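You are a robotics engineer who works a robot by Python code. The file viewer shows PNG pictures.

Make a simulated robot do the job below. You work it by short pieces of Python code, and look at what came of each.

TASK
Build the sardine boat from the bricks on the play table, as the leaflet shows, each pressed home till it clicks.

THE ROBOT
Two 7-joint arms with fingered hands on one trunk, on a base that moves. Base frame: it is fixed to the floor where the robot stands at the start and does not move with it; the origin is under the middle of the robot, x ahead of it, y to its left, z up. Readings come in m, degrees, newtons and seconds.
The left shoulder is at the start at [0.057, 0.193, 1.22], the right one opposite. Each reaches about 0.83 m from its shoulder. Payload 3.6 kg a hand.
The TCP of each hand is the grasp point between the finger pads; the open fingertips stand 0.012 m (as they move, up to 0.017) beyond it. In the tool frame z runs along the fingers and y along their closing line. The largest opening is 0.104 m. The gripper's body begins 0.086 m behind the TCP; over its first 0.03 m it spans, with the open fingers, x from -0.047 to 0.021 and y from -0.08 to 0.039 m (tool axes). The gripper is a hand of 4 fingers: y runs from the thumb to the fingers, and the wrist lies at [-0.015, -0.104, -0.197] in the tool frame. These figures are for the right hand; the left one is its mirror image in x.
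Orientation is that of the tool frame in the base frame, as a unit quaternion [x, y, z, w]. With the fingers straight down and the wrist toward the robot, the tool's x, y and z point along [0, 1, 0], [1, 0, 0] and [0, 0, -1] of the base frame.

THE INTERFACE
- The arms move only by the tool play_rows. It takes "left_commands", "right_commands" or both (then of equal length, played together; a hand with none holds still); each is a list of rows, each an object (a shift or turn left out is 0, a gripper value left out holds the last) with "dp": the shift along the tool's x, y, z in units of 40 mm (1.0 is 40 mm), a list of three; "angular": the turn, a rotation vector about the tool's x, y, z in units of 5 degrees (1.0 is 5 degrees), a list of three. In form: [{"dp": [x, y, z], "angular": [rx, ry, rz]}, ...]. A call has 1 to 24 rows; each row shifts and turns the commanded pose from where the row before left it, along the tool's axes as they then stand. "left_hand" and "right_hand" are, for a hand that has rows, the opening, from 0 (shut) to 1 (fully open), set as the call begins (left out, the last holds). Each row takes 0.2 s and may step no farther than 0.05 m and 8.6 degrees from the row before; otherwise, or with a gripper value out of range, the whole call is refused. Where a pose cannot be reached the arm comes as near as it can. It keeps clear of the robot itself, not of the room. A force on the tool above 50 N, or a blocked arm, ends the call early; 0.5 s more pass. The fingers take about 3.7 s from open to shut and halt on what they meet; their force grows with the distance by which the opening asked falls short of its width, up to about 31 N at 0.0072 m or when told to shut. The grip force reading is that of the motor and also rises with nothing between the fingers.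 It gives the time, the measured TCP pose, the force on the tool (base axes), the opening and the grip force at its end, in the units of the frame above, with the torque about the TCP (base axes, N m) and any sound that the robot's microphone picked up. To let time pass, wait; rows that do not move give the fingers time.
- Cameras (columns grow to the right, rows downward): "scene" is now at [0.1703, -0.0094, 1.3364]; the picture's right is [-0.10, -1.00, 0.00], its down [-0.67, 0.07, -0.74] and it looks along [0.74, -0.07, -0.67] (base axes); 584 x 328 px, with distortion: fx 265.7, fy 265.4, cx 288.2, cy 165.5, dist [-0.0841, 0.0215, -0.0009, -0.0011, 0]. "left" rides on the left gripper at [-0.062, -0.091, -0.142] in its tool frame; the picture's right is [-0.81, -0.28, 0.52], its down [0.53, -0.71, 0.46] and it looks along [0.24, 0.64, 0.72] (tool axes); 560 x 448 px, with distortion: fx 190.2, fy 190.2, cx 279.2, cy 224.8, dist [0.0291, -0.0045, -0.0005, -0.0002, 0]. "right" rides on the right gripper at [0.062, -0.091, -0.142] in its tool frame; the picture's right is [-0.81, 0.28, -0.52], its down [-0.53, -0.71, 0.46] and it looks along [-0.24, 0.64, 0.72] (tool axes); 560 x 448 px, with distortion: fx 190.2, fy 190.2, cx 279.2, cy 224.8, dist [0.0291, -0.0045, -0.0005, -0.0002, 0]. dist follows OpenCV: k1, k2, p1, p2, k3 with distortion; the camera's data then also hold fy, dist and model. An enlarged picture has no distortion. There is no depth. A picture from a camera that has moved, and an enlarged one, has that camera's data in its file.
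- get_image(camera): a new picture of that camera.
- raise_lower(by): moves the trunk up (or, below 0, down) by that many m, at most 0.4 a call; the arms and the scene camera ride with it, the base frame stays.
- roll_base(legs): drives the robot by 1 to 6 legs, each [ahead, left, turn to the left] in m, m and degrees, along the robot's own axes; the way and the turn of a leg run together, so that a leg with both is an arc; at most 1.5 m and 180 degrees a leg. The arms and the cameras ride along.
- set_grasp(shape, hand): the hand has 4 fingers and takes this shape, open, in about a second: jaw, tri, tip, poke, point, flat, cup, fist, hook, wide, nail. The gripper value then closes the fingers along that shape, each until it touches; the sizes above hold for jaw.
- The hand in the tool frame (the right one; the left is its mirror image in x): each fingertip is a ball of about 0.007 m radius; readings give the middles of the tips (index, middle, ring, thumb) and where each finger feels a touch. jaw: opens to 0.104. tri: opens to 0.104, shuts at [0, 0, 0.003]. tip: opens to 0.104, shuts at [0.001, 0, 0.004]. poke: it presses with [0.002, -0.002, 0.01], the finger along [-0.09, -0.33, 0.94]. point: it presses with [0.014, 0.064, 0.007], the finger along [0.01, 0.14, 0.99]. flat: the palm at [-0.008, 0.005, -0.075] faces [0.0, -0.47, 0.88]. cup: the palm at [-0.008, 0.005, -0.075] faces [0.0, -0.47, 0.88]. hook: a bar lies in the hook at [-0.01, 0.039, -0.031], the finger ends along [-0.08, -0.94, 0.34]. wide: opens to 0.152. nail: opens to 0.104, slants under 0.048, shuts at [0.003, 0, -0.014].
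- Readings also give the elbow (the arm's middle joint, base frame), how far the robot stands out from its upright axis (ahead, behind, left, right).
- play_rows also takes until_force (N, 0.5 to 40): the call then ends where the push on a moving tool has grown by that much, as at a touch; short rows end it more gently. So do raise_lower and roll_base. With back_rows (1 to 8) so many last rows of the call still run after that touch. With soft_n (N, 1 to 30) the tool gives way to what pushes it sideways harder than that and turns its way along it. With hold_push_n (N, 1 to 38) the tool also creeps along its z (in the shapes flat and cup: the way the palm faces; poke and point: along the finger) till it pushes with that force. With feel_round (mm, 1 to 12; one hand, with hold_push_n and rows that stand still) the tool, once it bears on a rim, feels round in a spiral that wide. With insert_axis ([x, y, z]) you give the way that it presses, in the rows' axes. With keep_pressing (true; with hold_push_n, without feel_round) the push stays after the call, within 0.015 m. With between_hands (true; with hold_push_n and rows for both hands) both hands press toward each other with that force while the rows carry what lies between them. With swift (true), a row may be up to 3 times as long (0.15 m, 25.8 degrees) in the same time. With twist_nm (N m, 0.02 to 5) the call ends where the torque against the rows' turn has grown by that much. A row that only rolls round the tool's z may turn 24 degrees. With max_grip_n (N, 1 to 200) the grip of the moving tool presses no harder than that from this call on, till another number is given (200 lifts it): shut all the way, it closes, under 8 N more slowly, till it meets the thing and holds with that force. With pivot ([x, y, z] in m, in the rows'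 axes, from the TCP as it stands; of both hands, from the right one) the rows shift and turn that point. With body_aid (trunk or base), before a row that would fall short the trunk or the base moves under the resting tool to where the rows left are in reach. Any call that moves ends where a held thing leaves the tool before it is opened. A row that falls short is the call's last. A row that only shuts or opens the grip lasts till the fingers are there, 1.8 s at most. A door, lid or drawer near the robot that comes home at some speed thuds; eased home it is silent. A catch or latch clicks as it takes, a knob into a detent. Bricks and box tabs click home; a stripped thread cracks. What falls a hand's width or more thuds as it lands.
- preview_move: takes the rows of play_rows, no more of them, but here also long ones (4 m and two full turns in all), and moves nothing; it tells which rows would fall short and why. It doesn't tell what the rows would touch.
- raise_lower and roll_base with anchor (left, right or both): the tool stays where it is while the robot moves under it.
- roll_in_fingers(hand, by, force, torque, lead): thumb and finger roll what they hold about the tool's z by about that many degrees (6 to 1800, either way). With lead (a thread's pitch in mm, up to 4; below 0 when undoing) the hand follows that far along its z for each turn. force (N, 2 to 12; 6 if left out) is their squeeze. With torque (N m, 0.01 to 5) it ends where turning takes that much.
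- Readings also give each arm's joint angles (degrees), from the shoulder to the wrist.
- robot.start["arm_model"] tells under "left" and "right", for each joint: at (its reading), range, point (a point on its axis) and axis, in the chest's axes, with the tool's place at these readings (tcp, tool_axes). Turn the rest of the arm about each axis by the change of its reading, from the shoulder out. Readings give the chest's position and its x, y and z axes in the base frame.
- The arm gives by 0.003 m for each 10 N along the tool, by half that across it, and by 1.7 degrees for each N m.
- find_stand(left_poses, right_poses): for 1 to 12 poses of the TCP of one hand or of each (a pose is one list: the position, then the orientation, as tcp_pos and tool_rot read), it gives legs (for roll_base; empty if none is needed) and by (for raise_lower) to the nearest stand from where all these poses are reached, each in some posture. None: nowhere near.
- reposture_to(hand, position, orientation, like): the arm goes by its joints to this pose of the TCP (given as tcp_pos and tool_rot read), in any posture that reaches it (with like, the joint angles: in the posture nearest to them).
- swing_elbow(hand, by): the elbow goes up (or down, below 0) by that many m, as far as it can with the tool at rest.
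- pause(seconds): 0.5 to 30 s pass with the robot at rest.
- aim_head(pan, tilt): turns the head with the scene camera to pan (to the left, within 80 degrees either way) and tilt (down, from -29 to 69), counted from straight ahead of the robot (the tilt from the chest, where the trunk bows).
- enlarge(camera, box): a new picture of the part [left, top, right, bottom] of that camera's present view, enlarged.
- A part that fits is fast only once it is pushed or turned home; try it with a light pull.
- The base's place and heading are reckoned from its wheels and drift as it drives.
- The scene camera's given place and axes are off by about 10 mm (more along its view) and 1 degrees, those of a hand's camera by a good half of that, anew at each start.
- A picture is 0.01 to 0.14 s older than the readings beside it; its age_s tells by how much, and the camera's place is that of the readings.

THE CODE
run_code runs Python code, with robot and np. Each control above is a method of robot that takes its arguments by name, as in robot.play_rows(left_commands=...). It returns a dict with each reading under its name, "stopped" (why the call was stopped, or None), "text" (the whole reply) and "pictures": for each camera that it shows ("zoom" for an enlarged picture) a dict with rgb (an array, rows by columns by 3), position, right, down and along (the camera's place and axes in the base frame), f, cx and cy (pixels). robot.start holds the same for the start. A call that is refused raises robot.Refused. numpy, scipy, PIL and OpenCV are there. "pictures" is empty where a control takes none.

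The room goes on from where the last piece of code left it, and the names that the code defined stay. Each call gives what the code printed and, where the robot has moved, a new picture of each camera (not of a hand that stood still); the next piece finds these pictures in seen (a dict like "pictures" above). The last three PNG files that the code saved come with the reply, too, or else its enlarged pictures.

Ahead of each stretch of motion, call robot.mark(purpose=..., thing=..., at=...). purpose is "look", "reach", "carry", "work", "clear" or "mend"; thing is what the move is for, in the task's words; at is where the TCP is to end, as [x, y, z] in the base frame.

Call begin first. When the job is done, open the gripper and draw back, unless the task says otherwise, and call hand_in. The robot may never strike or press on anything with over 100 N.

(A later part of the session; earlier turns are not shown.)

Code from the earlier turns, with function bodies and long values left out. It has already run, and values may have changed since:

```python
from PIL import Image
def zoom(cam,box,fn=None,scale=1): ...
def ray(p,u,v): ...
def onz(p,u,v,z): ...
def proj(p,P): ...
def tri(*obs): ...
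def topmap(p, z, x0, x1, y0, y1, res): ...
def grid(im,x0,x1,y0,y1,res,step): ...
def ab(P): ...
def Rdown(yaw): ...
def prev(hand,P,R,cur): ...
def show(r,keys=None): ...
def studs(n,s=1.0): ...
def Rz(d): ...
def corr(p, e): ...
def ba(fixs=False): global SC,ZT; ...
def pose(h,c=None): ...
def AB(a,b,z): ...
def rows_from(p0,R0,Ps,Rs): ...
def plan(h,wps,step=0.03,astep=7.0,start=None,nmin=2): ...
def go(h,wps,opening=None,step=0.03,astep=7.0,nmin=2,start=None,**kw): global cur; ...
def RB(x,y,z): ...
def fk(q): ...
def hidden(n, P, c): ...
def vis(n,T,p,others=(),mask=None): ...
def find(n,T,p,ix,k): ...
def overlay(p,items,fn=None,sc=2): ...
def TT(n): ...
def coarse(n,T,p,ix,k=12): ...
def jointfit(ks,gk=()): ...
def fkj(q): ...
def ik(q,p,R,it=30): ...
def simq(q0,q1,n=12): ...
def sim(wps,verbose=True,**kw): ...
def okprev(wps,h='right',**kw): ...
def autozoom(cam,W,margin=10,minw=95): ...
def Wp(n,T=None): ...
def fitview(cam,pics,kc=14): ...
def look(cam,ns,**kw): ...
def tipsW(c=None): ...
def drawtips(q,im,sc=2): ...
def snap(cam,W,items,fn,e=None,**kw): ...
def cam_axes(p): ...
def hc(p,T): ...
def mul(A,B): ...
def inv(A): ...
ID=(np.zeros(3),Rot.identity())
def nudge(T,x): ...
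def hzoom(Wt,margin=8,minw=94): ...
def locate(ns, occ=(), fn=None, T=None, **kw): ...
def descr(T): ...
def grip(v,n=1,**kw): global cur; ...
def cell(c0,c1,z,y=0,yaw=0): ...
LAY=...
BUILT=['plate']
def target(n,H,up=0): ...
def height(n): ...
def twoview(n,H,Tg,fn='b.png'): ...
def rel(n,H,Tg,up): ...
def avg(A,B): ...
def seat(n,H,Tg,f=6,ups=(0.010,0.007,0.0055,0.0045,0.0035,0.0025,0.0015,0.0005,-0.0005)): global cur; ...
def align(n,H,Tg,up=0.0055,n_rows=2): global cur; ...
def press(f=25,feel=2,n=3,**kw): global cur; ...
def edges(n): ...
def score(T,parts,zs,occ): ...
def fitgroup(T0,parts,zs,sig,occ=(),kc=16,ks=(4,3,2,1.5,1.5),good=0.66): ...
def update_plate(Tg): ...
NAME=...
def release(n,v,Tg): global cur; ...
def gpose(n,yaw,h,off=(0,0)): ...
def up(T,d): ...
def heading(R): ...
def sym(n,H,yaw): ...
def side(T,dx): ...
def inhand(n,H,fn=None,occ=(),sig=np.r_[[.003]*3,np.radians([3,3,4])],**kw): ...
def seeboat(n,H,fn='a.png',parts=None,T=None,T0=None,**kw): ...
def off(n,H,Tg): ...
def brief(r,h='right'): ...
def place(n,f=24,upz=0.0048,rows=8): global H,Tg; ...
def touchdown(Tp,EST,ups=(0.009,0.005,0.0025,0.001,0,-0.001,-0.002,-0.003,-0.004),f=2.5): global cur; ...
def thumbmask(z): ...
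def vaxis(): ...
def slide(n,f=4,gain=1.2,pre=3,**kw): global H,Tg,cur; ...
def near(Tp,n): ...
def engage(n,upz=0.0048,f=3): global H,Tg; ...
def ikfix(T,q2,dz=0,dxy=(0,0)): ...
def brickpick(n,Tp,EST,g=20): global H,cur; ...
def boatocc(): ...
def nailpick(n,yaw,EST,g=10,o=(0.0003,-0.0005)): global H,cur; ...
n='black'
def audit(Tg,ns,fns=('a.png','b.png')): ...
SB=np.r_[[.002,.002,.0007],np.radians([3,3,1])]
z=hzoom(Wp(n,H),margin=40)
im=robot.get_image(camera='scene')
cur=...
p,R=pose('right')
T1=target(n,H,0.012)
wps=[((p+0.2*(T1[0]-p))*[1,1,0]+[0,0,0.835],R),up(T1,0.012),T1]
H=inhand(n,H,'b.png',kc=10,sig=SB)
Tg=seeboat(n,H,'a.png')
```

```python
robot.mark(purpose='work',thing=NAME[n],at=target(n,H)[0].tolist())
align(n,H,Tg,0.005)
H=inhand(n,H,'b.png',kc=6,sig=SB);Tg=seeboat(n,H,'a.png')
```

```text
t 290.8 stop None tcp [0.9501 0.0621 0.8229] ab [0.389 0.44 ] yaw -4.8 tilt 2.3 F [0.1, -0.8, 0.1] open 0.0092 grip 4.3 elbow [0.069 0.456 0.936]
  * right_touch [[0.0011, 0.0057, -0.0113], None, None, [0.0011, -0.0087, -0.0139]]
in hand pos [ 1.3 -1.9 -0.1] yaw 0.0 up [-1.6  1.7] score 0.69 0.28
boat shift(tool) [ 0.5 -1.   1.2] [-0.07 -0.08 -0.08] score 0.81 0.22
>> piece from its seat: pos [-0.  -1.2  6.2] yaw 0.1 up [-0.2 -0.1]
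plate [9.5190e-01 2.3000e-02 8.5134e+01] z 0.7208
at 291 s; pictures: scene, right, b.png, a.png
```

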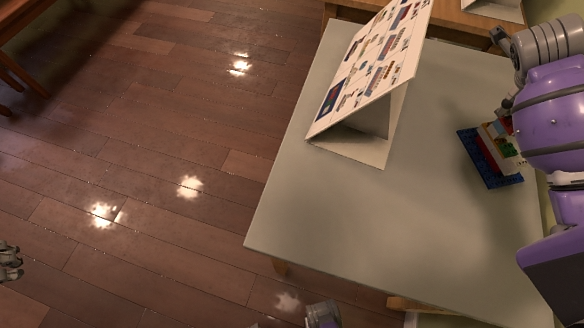

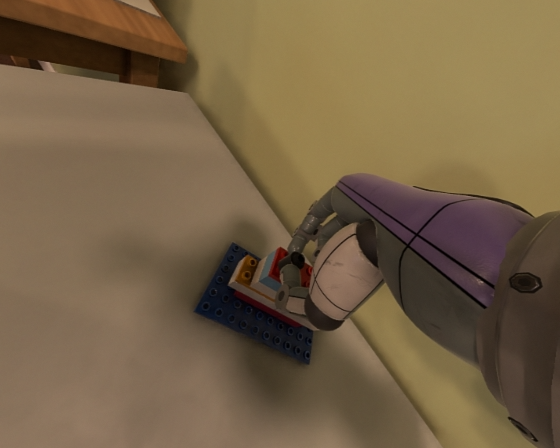

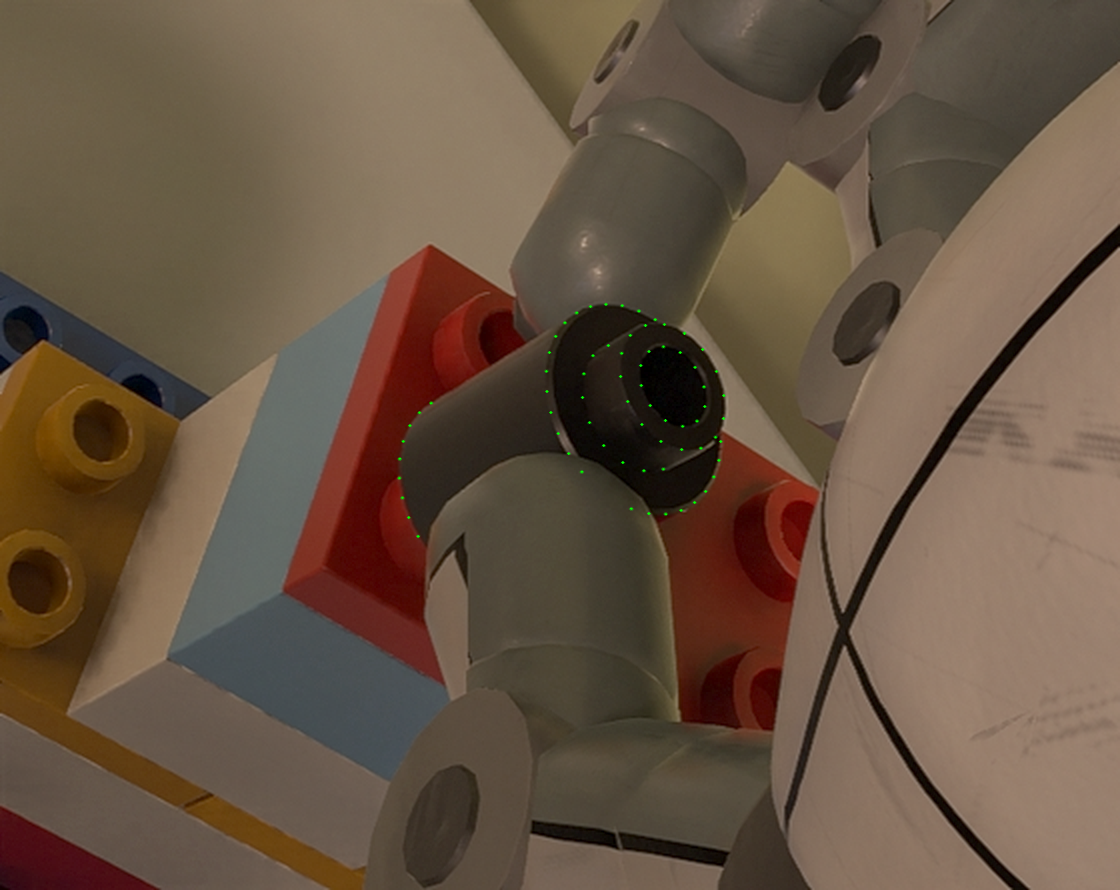

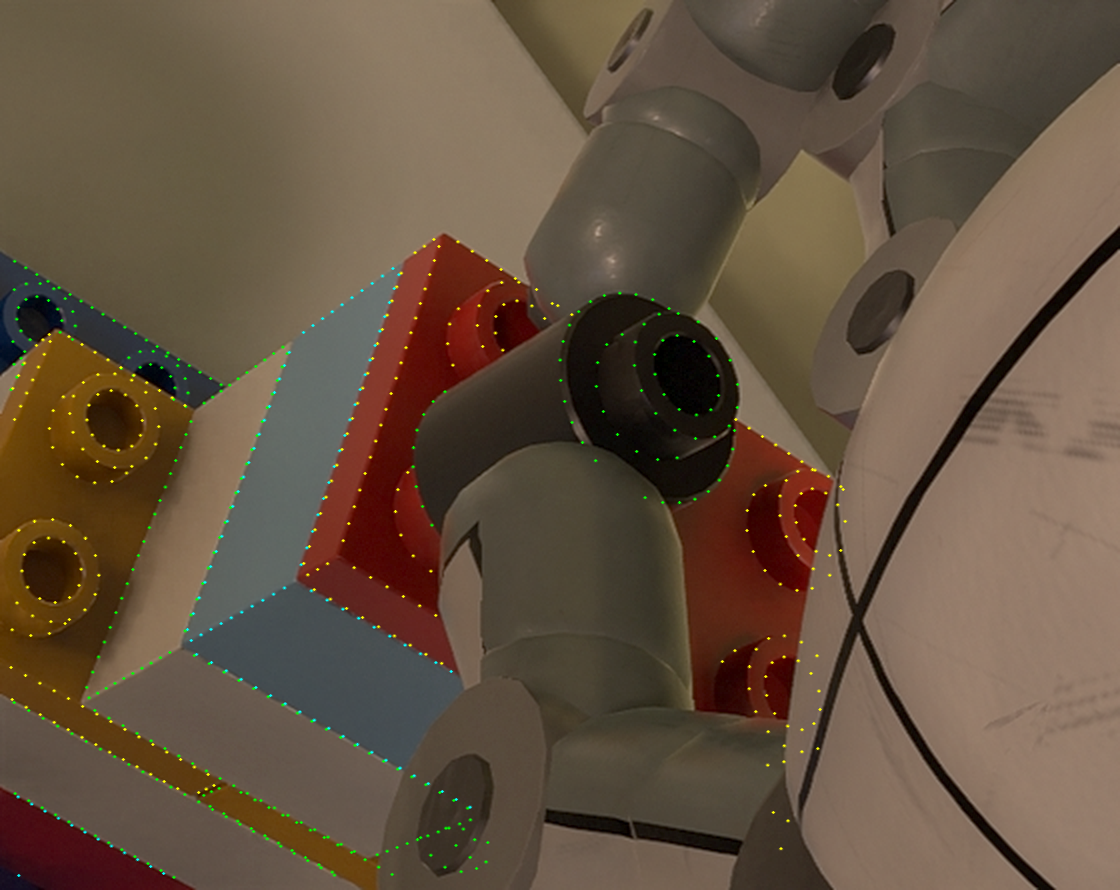

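```python
o=off(n,H,Tg)[0];d=mul(Tg,LAY[n])[1].apply([-o[0],-o[1],0])
cur=robot.play_rows(right_commands=[dict(dp=[float(c) for c in d/0.04])]+[{}]*4,hold_push_n=2.2,insert_axis=vaxis());brief(cur)
H=inhand(n,H,'b.png',kc=10,sig=SB);Tg=seeboat(n,H,'a.png')
```

```text
t 292.3 stop None tcp [0.9483 0.0614 0.821 ] ab [0.387 0.439] yaw -4.8 tilt 2.3 F [1.6, 0.5, 2.3] open 0.0094 grip 7.7 elbow [0.066 0.451 0.935]
  * right_mean force [0.33, 0.28, 0.97]
  * right_touch [[0.0014, 0.0057, -0.0103], None, None, [0.0008, -0.0089, -0.0124]]
in hand pos [ 1.8 -1.8 -0.3] yaw 0.0 up [-3.7  1.9] score 0.72 0.22
boat shift(tool) [-0.6 -0.6 -0.4] [-0.04 -0.1  -0.11] score 0.81 0.22
>> piece from its seat: pos [ 0.1 -0.1  2.8] yaw 0.0 up [-2.2 -0.2]
plate [9.51200e-01 2.25000e-02 8.52372e+01] z 0.7224
at 292 s; pictures: scene, right, b.png, a.png
```

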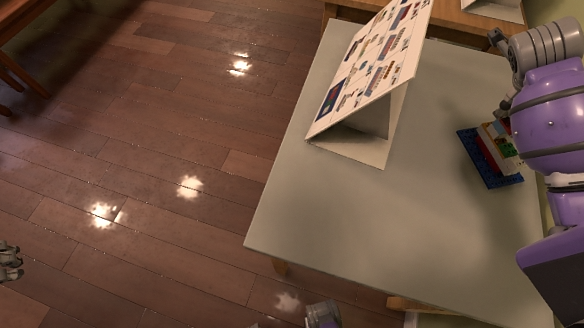

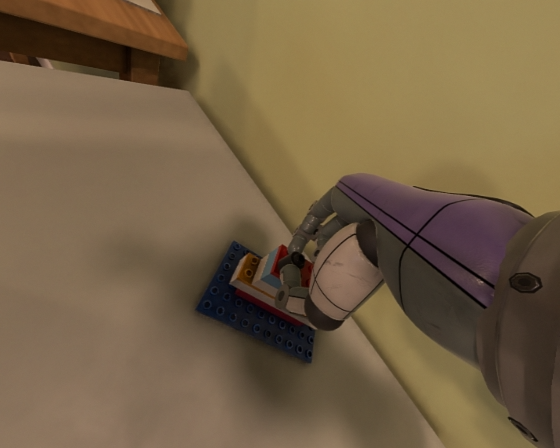

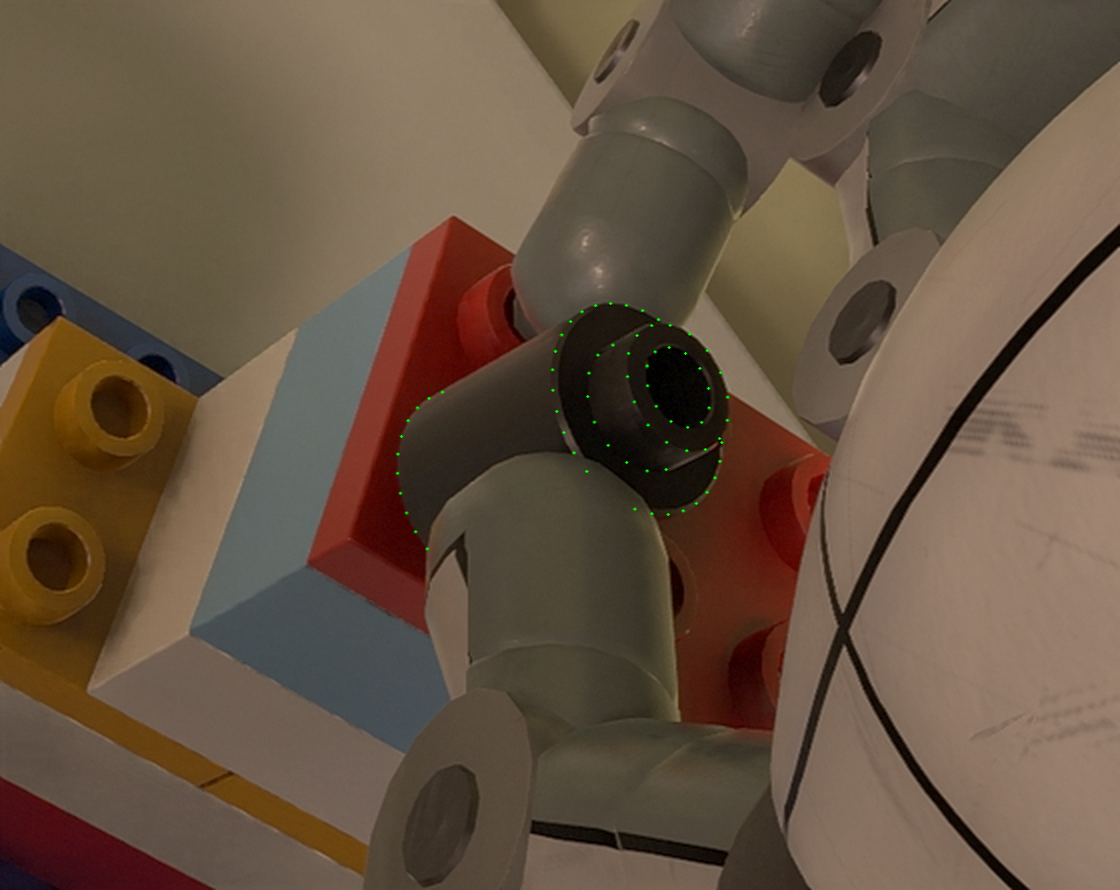

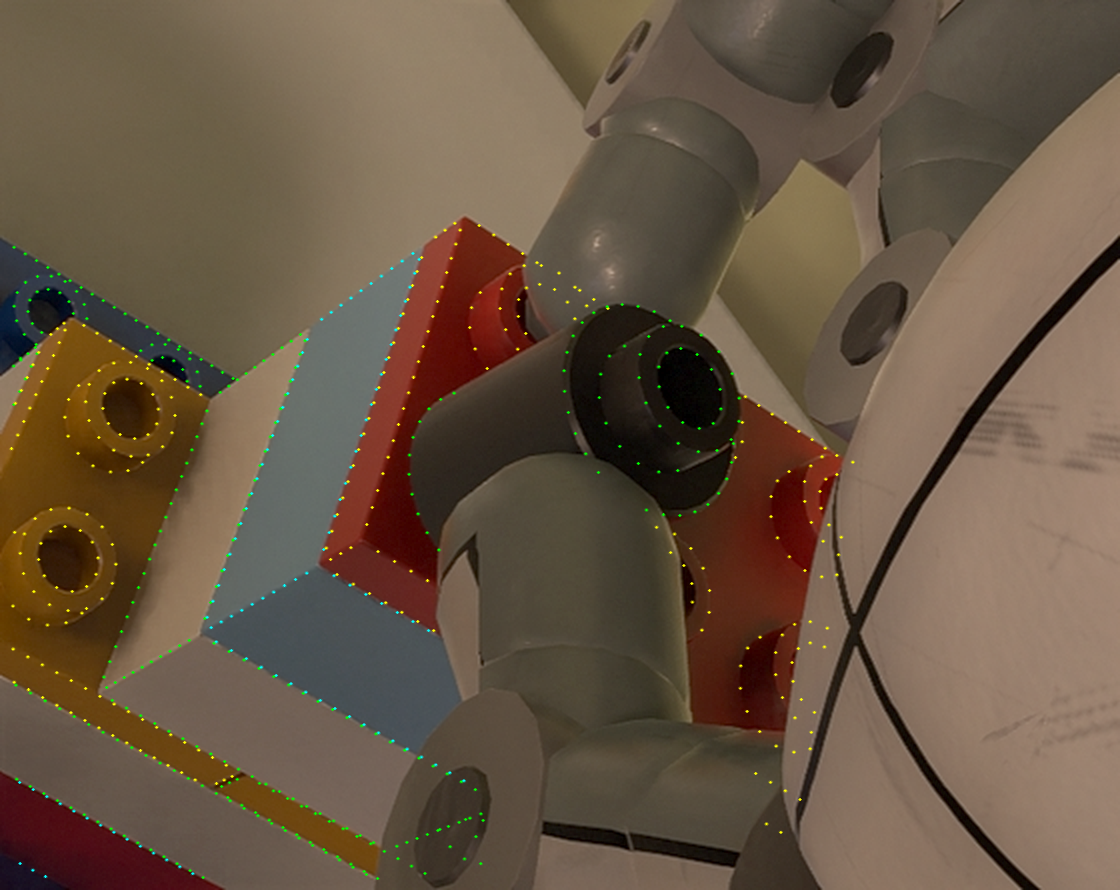

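```python
press(6,0,7,insert_axis=vaxis(),max_grip_n=13)
H=inhand(n,H,'b.png',kc=14,sig=SB);Tg=seeboat(n,H,'a.png')
```

```text
t 293.9 stop None tcp [0.9489 0.0598 0.8169] ab [0.386 0.44 ] yaw -4.8 tilt 2.2 F [0.7, -0.1, 6.8] open 0.0093 grip 13.3 elbow [0.064 0.451 0.936]
  * right_mean force [-0.23, -0.6, 3.37]
  * right_touch [[0.005, 0.0069, -0.0089], None, None, [0.0021, -0.0088, -0.0114]]
in hand pos [ 3.1 -1.4 -0.3] yaw 0.1 up [-1.9  3.9] score 0.71 0.28
boat shift(tool) [0.1 0.8 0.5] [ 0.06 -0.01 -0.18] score 0.80 0.22
>> piece from its seat: pos [ 0.  -0.4 -0.4] yaw -0.3 up [-0.5 -2.1]
plate [9.52000e-01 2.25000e-02 8.54158e+01] z 0.7215
at 294 s; pictures: scene, right, b.png, a.png
```

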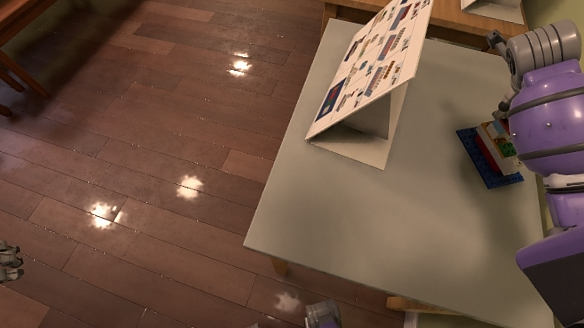

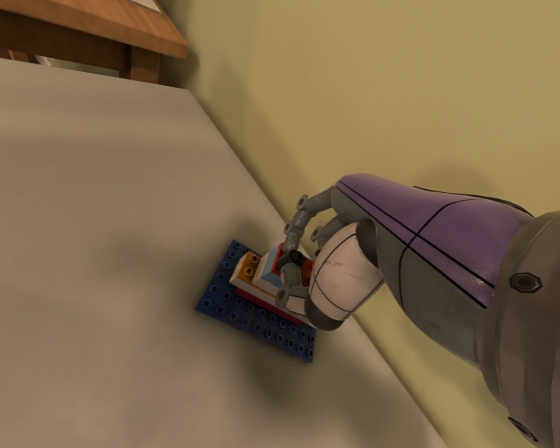

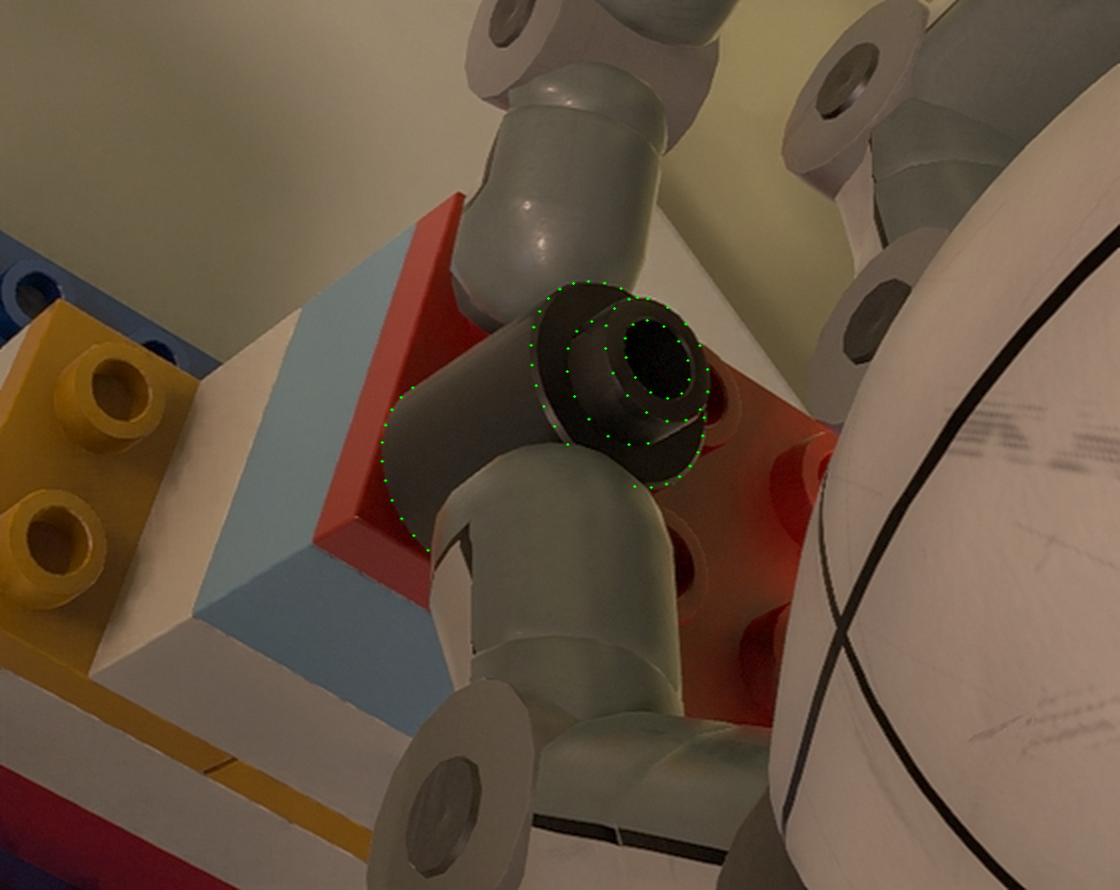

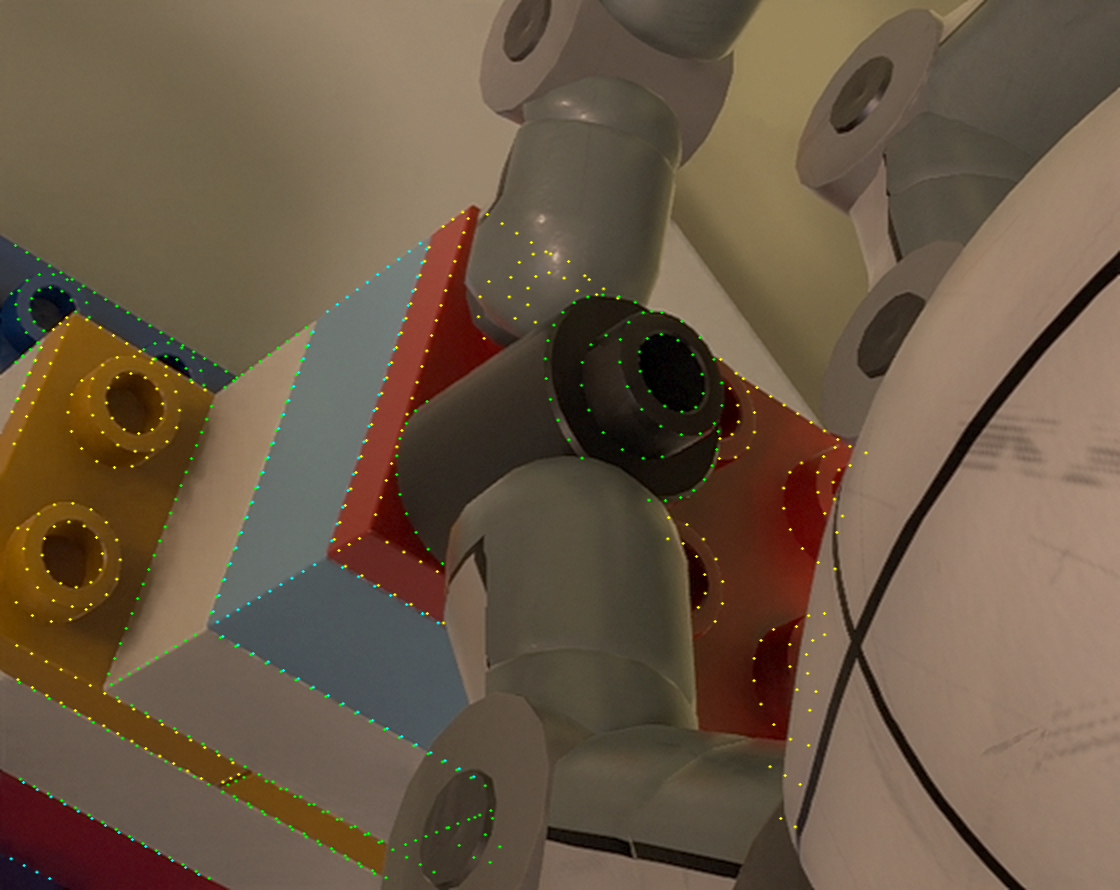

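```python
print(cur['text'])
```

```text
time_s: 293.9
left_tcp_pos: [0.0164, -0.0305, 0.9044]
left_tool_rot: [0.597, 0.802, 0.0, 0.001]
left_wrist_force: [0.0, 0.1, 0.2]
left_mean force: [-0.28, -0.02, 0.12]
left_wrist_torque: [0.01, 0.05, 0.01]
left_opening: 0.1038
left_grip_force: 0.1
left_shape: jaw
left_fingertips: [[-0.0061, 0.0578, 0.0034], [0.0113, 0.0585, 0.0038], [0.0284, 0.0599, 0.0008], [-0.0002, -0.0592, 0.0023]]
left_joint angles: [-1.3, 51.5, 43.6, 120.6, 99.6, -98.1, -63.6]
left_elbow: [-0.0636, -0.317, 1.0063]
right_tcp_pos: [0.9489, 0.0598, 0.8169]
right_tool_rot: [0.736, 0.677, 0.001, 0.019]
right_wrist_force: [0.7, -0.1, 6.8]
right_mean force: [-0.23, -0.6, 3.37]
right_wrist_torque: [-0.01, 0.0, 0.03]
right_opening: 0.0093
right_grip_force: 13.3
right_shape: nail
right_fingertips: [[0.0071, 0.0104, -0.013], [-0.0088, -0.0023, -0.0576], [-0.0249, -0.0047, -0.0659], [0.0025, -0.0139, -0.0153]]
right_touch: [[0.005, 0.0069, -0.0089], -, -, [0.0021, -0.0088, -0.0114]]
right_joint angles: [23.1, 39.2, 23.0, 103.1, 0.3, -104.8, 74.4]
right_elbow: [0.7805, -0.2149, 0.9361]
right joints allow a turn about the tool's z of: [20.0, -240.0]
trunk travel left (down, up): [-0.404, 0.132]
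robot x, y, heading: [0.387, -0.3028, 91.8]
stands out: [0.442, 0.26, 0.554, 0.627]
chest position: [0.3851, -0.253, 1.1799]
chest axes: [[-0.0291, 0.883, -0.4684], [-0.9995, -0.0332, -0.0005], [-0.0159, 0.4682, 0.8835]]
head pan, tilt: [-17.9, 62.0]
stops so far: 1
at 294 s; pictures: none, as the robot has not moved
```

```python
press(10,0,5,insert_axis=vaxis())
H=inhand(n,H,'b.png',kc=14,sig=SB);Tg=seeboat(n,H,'a.png')
```

```text
t 295.1 stop None tcp [0.9491 0.0608 0.8162] ab [0.387 0.44 ] yaw -4.6 tilt 2.2 F [-2.0, -1.9, 8.9] open 0.0093 grip 13.0 elbow [0.066 0.448 0.934]
  * right_mean force [-1.31, -0.95, 8.15]
  * right_touch [[0.0043, 0.0055, -0.0084], None, None, [0.0032, -0.0092, -0.012]]
  * heard click
in hand pos [ 2.3 -0.3  0.5] yaw 0.1 up [-2.3  3.4] score 0.59 0.27
boat shift(tool) [ 0.8  0.2 -0.1] [ 0.1  -0.07 -0.13] score 0.78 0.23
>> piece from its seat: pos [-0.6 -1.5 -2.4] yaw -0.2 up [-1.1 -1.5]
plate [9.52200e-01 2.32000e-02 8.55426e+01] z 0.7221
at 295 s; pictures: scene, b.png, a.png
```

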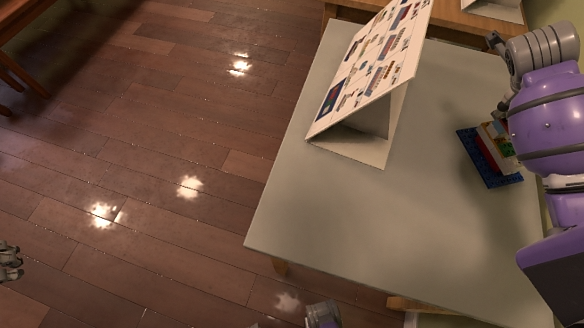

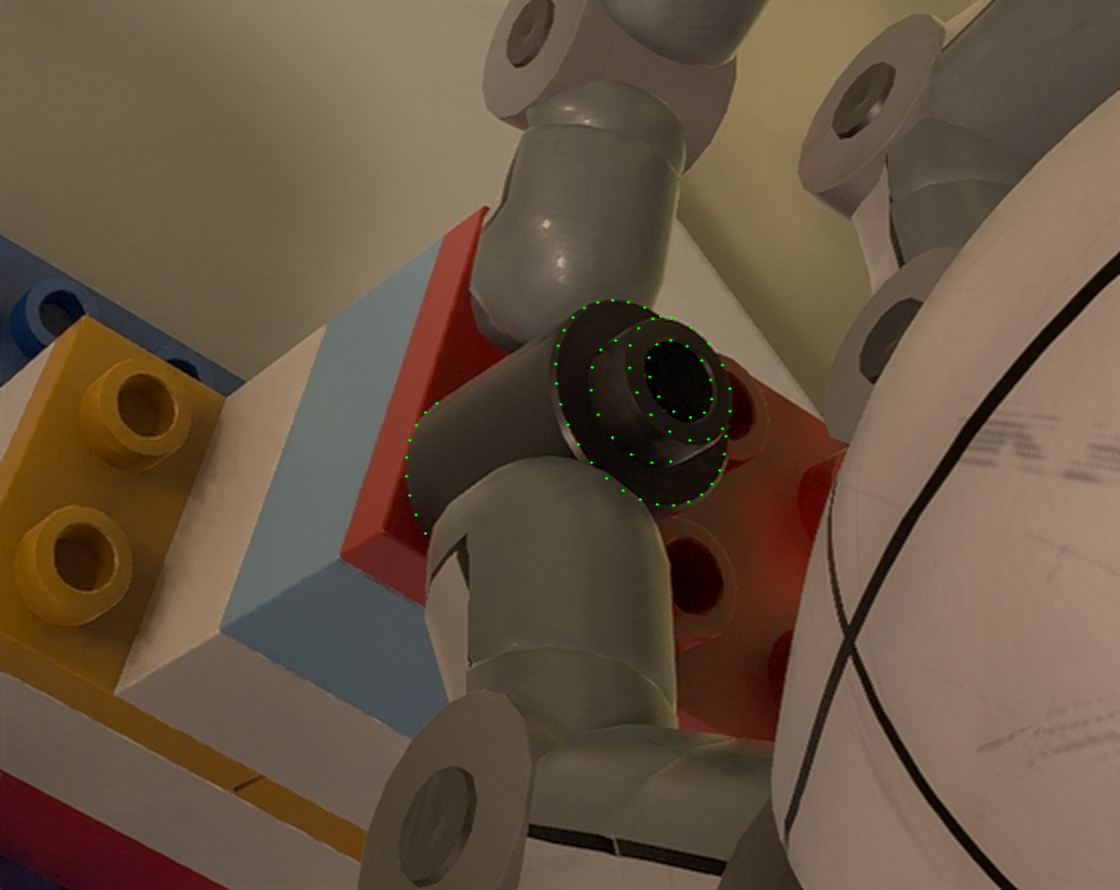

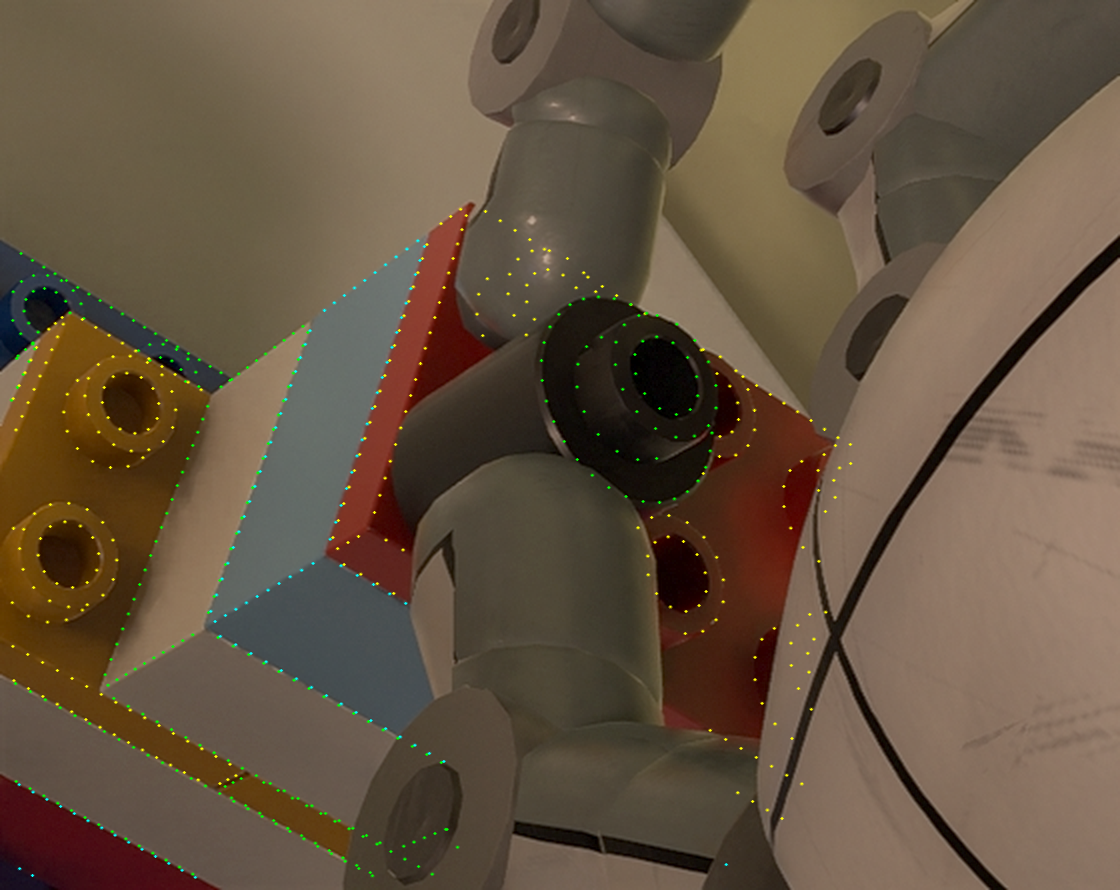

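```python
update_plate(Tg)
if n not in BUILT:BUILT.append(n)
p,R=pose('right');robot.mark(purpose='clear',thing=NAME[n],at=(p+[0,0,0.05]).tolist())
cur=robot.play_rows(right_commands=[dict(dp=[float(c) for c in R.inv().apply([-0.0002,-0.0002,0.0017])/0.04])]);brief(cur)
grip(0.32)
Tg=seeboat(None,None,'a.png')
z=hzoom(Wp(n,mul(Tg,LAY[n])),margin=22);Image.fromarray(z['rgb']).resize((1120,890),Image.LANCZOS).save('b.png')
print(cur['right_fingertips'])
```

```text
plate [9.52200e-01 2.32000e-02 8.55426e+01] z 0.7221
t 295.6 stop None tcp [0.949  0.0606 0.8164] ab [0.387 0.44 ] yaw -4.7 tilt 2.2 F [-0.9, -0.6, 6.0] open 0.0092 grip 13.1 elbow [0.067 0.455 0.931]
  * right_touch [[0.0055, 0.0058, -0.0085], None, None, [0.0029, -0.0085, -0.0103]]
t 297.6 stop None tcp [0.949  0.0605 0.8164] ab [0.387 0.44 ] yaw -4.6 tilt 2.2 F [0.2, 0.6, -1.0] open 0.0337 grip 0.0 elbow [0.067 0.452 0.935]
  * right_mean force [-0.06, 0.03, 0.71]
boat shift(tool) [-0.   0.  -0.1] [0.04 0.02 0.02] score 0.78 0.22
plate [9.52300e-01 2.32000e-02 8.55248e+01] z 0.7221
[[0.0028, 0.0245, -0.0137], [-0.0098, -0.0044, -0.048], [-0.0256, -0.006, -0.0567], [0.0022, -0.0251, -0.0152]]
at 298 s; pictures: scene, right, a.png, b.png
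```

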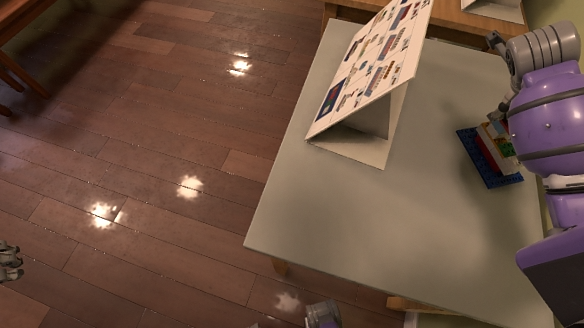

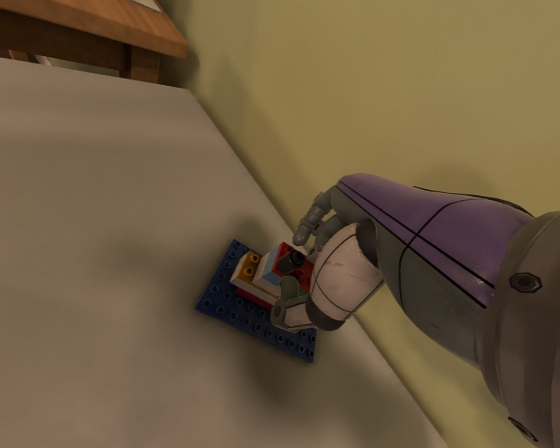

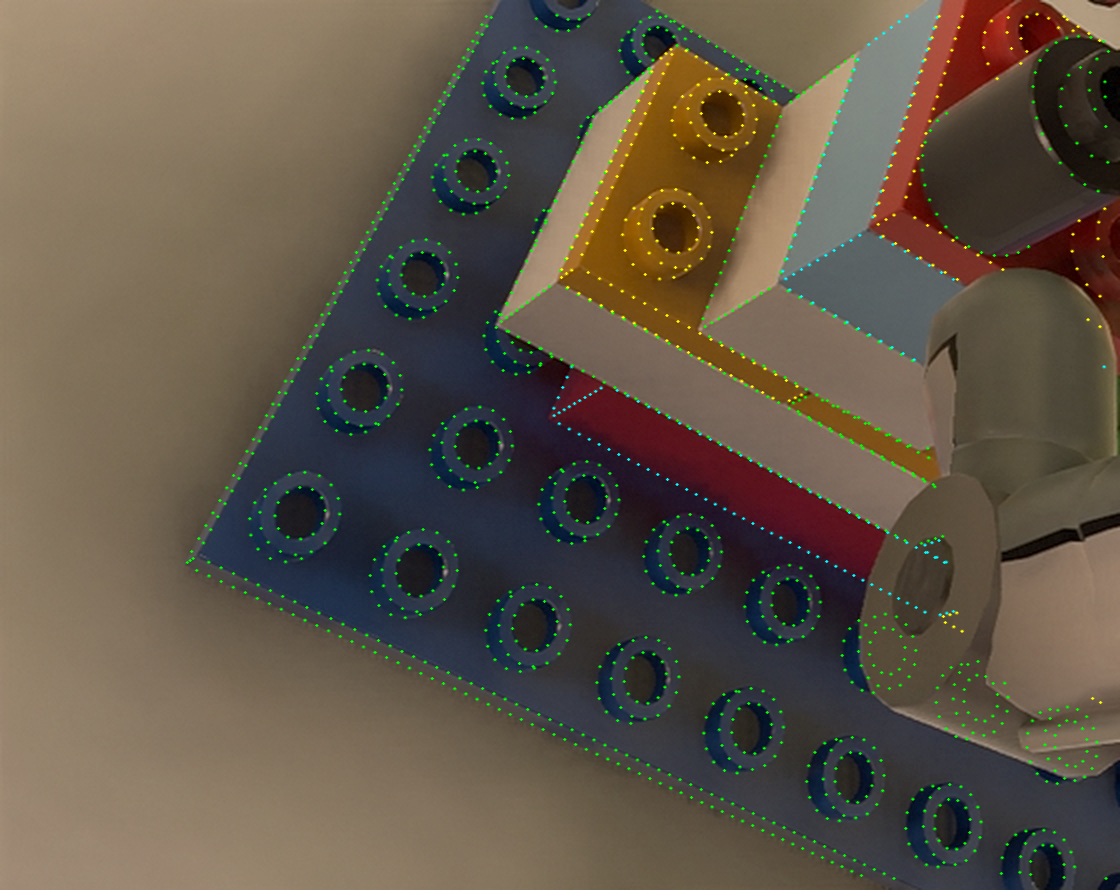

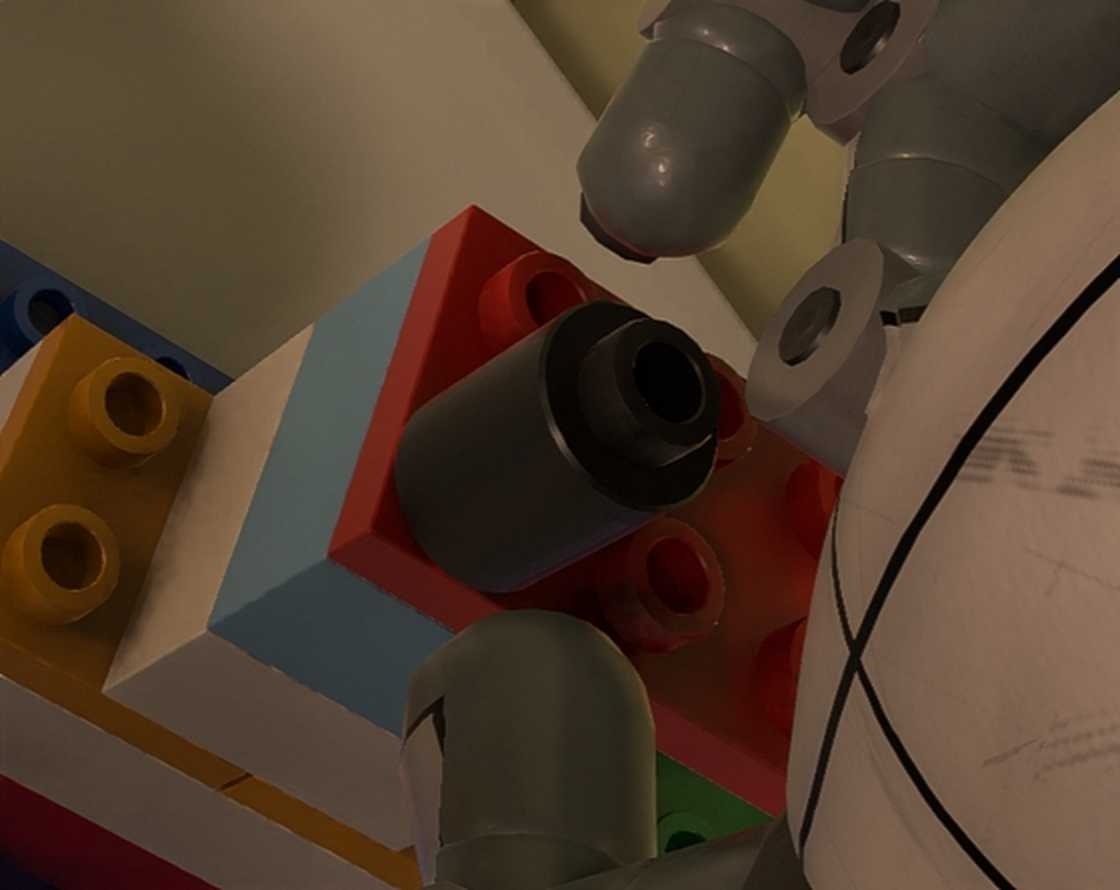

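```python
p,R=pose('right')
Hn,x,m,med=fitgroup(mul(Tg,LAY[n]),[(n,ID)],[hzoom(Wp(n,mul(Tg,LAY[n])),margin=14)],SB,[(c,mul(Tg,LAY[c])) for c in BUILT if c!=n],kc=0,ks=(4,3,2,1.5,1.5));print(descr(off(n,Hn,Tg)),m,med)
for e in [(0.10,0.42,0.90,-5),(0.15,0.42,0.90,5),(0.12,0.40,0.90,15)]:
    w=[(p+[0,0,0.06],R),(AB(*e[:3]),Rdown(e[3]))]
    print(e,okprev(w));sim(w)
```

```text
pos [0.2 0.1 0.1] yaw -0.0 up [0.6 0.3] score 0.72 0.25
right hand would fall short: row 10, 11, 12, 13 (row 10: joint 4, 6 at its end (1 is at the shoulder); short by 0.007 m and 0.0 degrees; the last pose is in reach with the trunk moved by -0.3 m; with body_aid the robot looks for a place from which the rows are in reach)
(0.1, 0.42, 0.9, -5) False
sim: elbow end [-0.159  0.581  1.121] max b 0.588 min z 0.938 wrist end [0.078 0.437 1.037] b range 0.344 0.437 err 0.5468 q [ -55.   31.   53.  144.   23. -111.  116.]
right hand would fall short: row 9, 10, 11 (row 9: joint 4, 6 at its end (1 is at the shoulder); short by 0.012 m and 0.0 degrees; the last pose is in reach with the trunk moved by 0.1 m; with body_aid the robot looks for a place from which the rows are in reach)
(0.15, 0.42, 0.9, 5) False
sim: elbow end [-0.129  0.558  1.027] max b 0.561 min z 0.939 wrist end [0.116 0.406 1.051] b range 0.348 0.406 err 0.3465 q [ -32.   31.   51.  144.   22. -113.   91.]
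right hand would fall short: row 10, 11, 12, 13 (row 10: joint 4, 6 at its end (1 is at the shoulder); short by 0.012 m and 1.0 degrees; the last pose is in reach with the trunk moved by -0.3 m; with body_aid the robot looks for a place from which the rows are in reach)
(0.12, 0.4, 0.9, 15) False
sim: elbow end [-0.226  0.508  1.023] max b 0.531 min z 0.938 wrist end [0.053 0.433 1.012] b range 0.348 0.433 err 0.565 q [ -37.   11.   49.  144.   14. -104.   73.]
at 298 s; pictures: scene, 829_zoom.png
```

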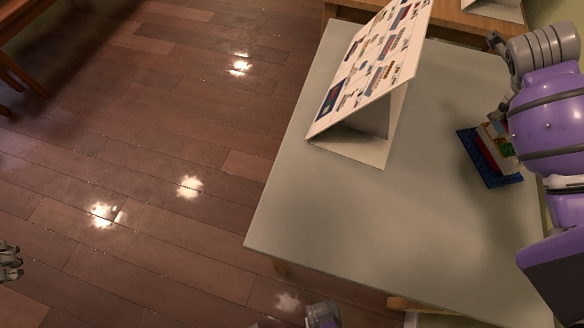

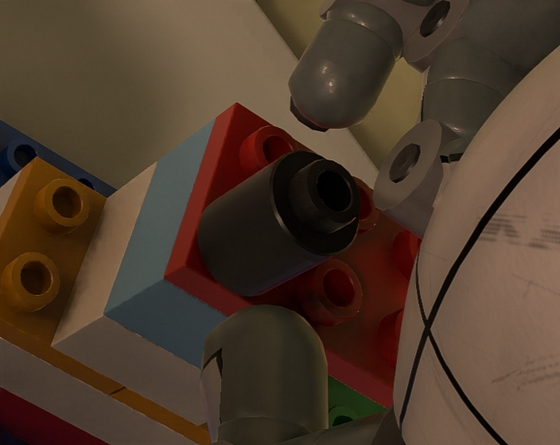

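```python
for e in [(0.15,0.42,0.82,0),(0.14,0.40,0.82,15),(0.12,0.40,0.80,10),(0.15,0.44,0.82,-5),(0.16,0.40,0.83,5)]:
    w=[(p+[0,0,0.055],R),(AB(0.29,0.43,0.868),Rdown((e[3]-5)/2)),(AB(*e[:3]),Rdown(e[3]))]
    print(e,okprev(w));sim(w)
```

```text
right hand would fall short: row 10, 11, 12 (row 10: joint 4 at its end (1 is at the shoulder); short by 0.019 m and 0.0 degrees; the last pose is in reach with the trunk moved by 0.05 m; with body_aid the robot looks for a place from which the rows are in reach)
(0.15, 0.42, 0.82, 0) False
sim: elbow end [-0.15   0.513  0.972] max b 0.515 min z 0.935 wrist end [0.092 0.356 0.993] b range 0.344 0.356 err 0.1178 q [ -23.   22.   31.  144.    0. -105.   87.]
right hand would fall short: row 9, 10, 11, 12 (row 9: joint 4 at its end (1 is at the shoulder); short by 0.02 m and 1.0 degrees; the last pose is in reach with the trunk moved by 0.05 m; with body_aid the robot looks for a place from which the rows are in reach)
(0.14, 0.4, 0.82, 15) False
sim: elbow end [-0.206  0.473  0.964] max b 0.484 min z 0.926 wrist end [0.062 0.365 0.975] b range 0.348 0.365 err 0.1954 q [-25.   9.  32. 144.  -3. -92.  66.]
right hand would fall short: row 9, 10, 11, 12, 13 (row 9: joint 4 at its end (1 is at the shoulder); short by 0.01 m and 0.0 degrees; the last pose is in reach with the trunk moved by 0.05 m; with body_aid the robot looks for a place from which the rows are in reach)
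(0.12, 0.4, 0.8, 10) False
sim: elbow end [-0.223  0.466  0.971] max b 0.481 min z 0.923 wrist end [0.043 0.352 0.959] b range 0.348 0.356 err 0.1648 q [-27.   7.  27. 144. -10. -91.  72.]
right hand would fall short: row 10, 11, 12 (row 10: joint 4 at its end (1 is at the shoulder); short by 0.01 m and 0.0 degrees; the last pose is in reach with the trunk moved by 0.05 m; with body_aid the robot looks for a place from which the rows are in reach)
(0.15, 0.44, 0.82, -5) False
sim: elbow end [-0.137  0.538  0.999] max b 0.539 min z 0.936 wrist end [0.096 0.367 1.001] b range 0.345 0.367 err 0.0816 q [ -28.   28.   34.  144.    6. -105.   97.]
right hand would fall short: row 9, 10, 11 (row 9: joint 4, 6 at its end (1 is at the shoulder); short by 0.018 m and 1.0 degrees; the last pose is in reach with the trunk moved by 0.05 m; with body_aid the robot looks for a place from which the rows are in reach)
(0.16, 0.4, 0.83, 5) False
sim: elbow end [-0.146  0.488  0.945] max b 0.49 min z 0.93 wrist end [0.1   0.343 0.995] b range 0.342 0.352 err 0.1509 q [ -17.   18.   30.  144.   -3. -107.   77.]
at 298 s; pictures: scene
```

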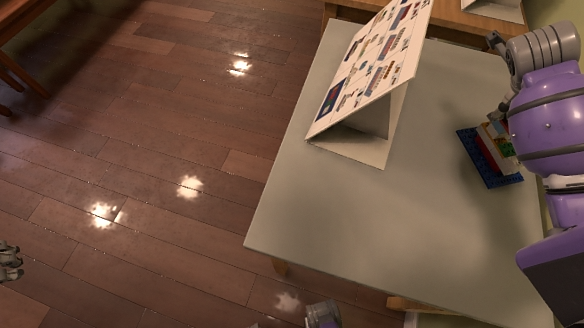

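```python
for e in [(0.22,0.44,0.86,-5),(0.21,0.45,0.85,-8),(0.23,0.44,0.88,-8),(0.20,0.44,0.83,-5)]:
    w=[(p+[0,0,0.055],R),(AB(0.30,0.44,0.875),Rdown((e[3]-5)/2)),(AB(*e[:3]),Rdown(e[3]))]
    print(e,okprev(w));sim(w)
```

```text
(0.22, 0.44, 0.86, -5) True
sim: elbow end [-0.053  0.54   0.984] max b 0.54 min z 0.939 wrist end [0.157 0.355 1.057] b range 0.348 0.355 err 0.0589 q [ -15.   39.   40.  142.   17. -115.   93.]
(0.21, 0.45, 0.85, -8) True
sim: elbow end [-0.066  0.544  0.99 ] max b 0.544 min z 0.939 wrist end [0.152 0.362 1.047] b range 0.348 0.362 err 0.0699 q [ -18.   38.   40.  141.   16. -113.   96.]
(0.23, 0.44, 0.88, -8) True
sim: elbow end [-0.016  0.57   1.04 ] max b 0.57 min z 0.939 wrist end [0.172 0.352 1.077] b range 0.348 0.353 err 0.0736 q [ -23.   51.   45.  141.   30. -115.  108.]
(0.2, 0.44, 0.83, -5) True
sim: elbow end [-0.089  0.526  0.969] max b 0.527 min z 0.939 wrist end [0.137 0.355 1.027] b range 0.348 0.355 err 0.0578 q [ -16.   31.   36.  142.    9. -110.   91.]
at 298 s; pictures: scene
```

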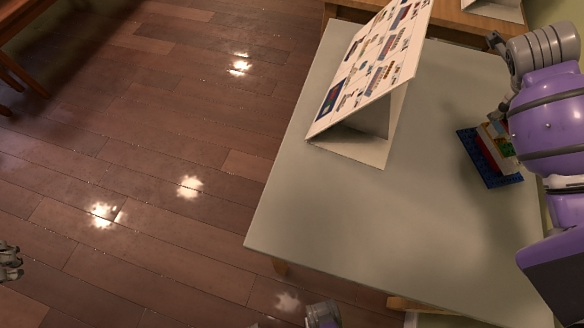

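```python
for e in [(0.23,0.41,0.85,5),(0.23,0.40,0.85,12),(0.22,0.41,0.83,3),(0.24,0.40,0.86,10)]:
    w=[(p+[0,0,0.055],R),(AB(0.31,0.425,0.872),Rdown((e[3]-5)/2)),(AB(*e[:3]),Rdown(e[3]))]
    print(e,okprev(w));sim(w)
```

```text
(0.23, 0.41, 0.85, 5) True
sim: elbow end [-0.062  0.495  0.934] max b 0.495 min z 0.934 wrist end [0.153 0.338 1.047] b range 0.338 0.35 err 0.0273 q [  -5.   29.   35.  142.    6. -113.   75.]
(0.23, 0.4, 0.85, 12) True
sim: elbow end [-0.073  0.483  0.925] max b 0.483 min z 0.924 wrist end [0.145 0.337 1.047] b range 0.337 0.351 err 0.0001 q [  -4.   26.   35.  144.    5. -109.   66.]
(0.22, 0.41, 0.83, 3) True
sim: elbow end [-0.076  0.497  0.937] max b 0.497 min z 0.935 wrist end [0.146 0.335 1.027] b range 0.335 0.349 err 0.0358 q [  -7.   28.   32.  142.    3. -110.   79.]
(0.24, 0.4, 0.86, 10) True
sim: elbow end [-0.053  0.481  0.923] max b 0.481 min z 0.923 wrist end [0.157 0.334 1.057] b range 0.334 0.351 err 0.0001 q [  -1.   28.   35.  143.    6. -113.   67.]
at 298 s; pictures: scene
```

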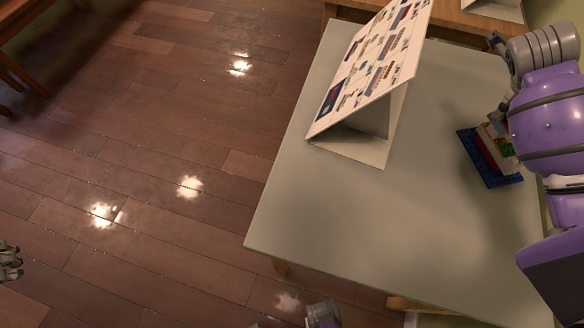

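```python
E=(AB(0.235,0.41,0.855),Rdown(7))
robot.mark(purpose='clear',thing='sardine boat',at=E[0].tolist())
u=R.inv().apply([0,0,1.])
cur=robot.play_rows(right_commands=[dict(dp=[float(c) for c in u*s/0.04]) for s in(0.012,0.02,0.02)]);brief(cur)
if not cur['stopped']:
    go('right',[(AB(0.31,0.425,0.872),Rdown(1)),E],opening=1.0,step=0.02)
Tg=seeboat(None,None,None)
audit(Tg,['black','red23','blue','w22','green','slope','or24','w24a'])
```

```text
t 298.6 stop None tcp [0.9487 0.0591 0.8661] ab [0.385 0.44 ] yaw -4.8 tilt 2.3 F [-0.4, 1.1, 0.7] open 0.0334 grip 0.1 elbow [0.082 0.457 0.945]
t 300.9 stop None tcp [ 0.8403 -0.0481  0.8553] ab [0.236 0.409] yaw 6.7 tilt 0.2 F [0.0, 0.4, -0.1] open 0.1033 grip 0.1 elbow [-0.053  0.505  0.942]
boat shift(tool) [-0.1 -0.7 -0.1] [0.13 0.01 0.11] score 0.84 0.17
plate [9.51600e-01 2.30000e-02 8.54187e+01] z 0.7221
scene score 0.75 0.17
black pos [ 0.5 -0.6 -0.5] yaw 0.0 up [0.2 0.5] score 0.89 0.2
red23 pos [ 0.3 -0.2 -0.1] yaw -0.2 up [0.4 0.2] score 0.93 0.14
blue pos [ 0.  -0.  -0.4] yaw -0.6 up [ 0.7 -1.2] score 0.95 0.11
w22 pos [-0.   0.4 -0.4] yaw -0.1 up [ 0.5 -1.8] score 0.96 0.19
green pos [ 0.  -0.3 -0.2] yaw 0.2 up [0.  0.2] score 0.81 0.12
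slope pos [ 0.   0.2 -0.1] yaw 0.4 up [ 0.2 -0.3] score 0.57 0.16
or24 pos [-0.5  0.9  1. ] yaw 0.0 up [ 0.5 -0.5] score 0.71 0.28
w24a pos [-0.1  0.3 -0.5] yaw -0.0 up [ 0.1 -2. ] score 0.80 0.12
at 301 s; pictures: scene, right, a.png, b.png, c.png
```

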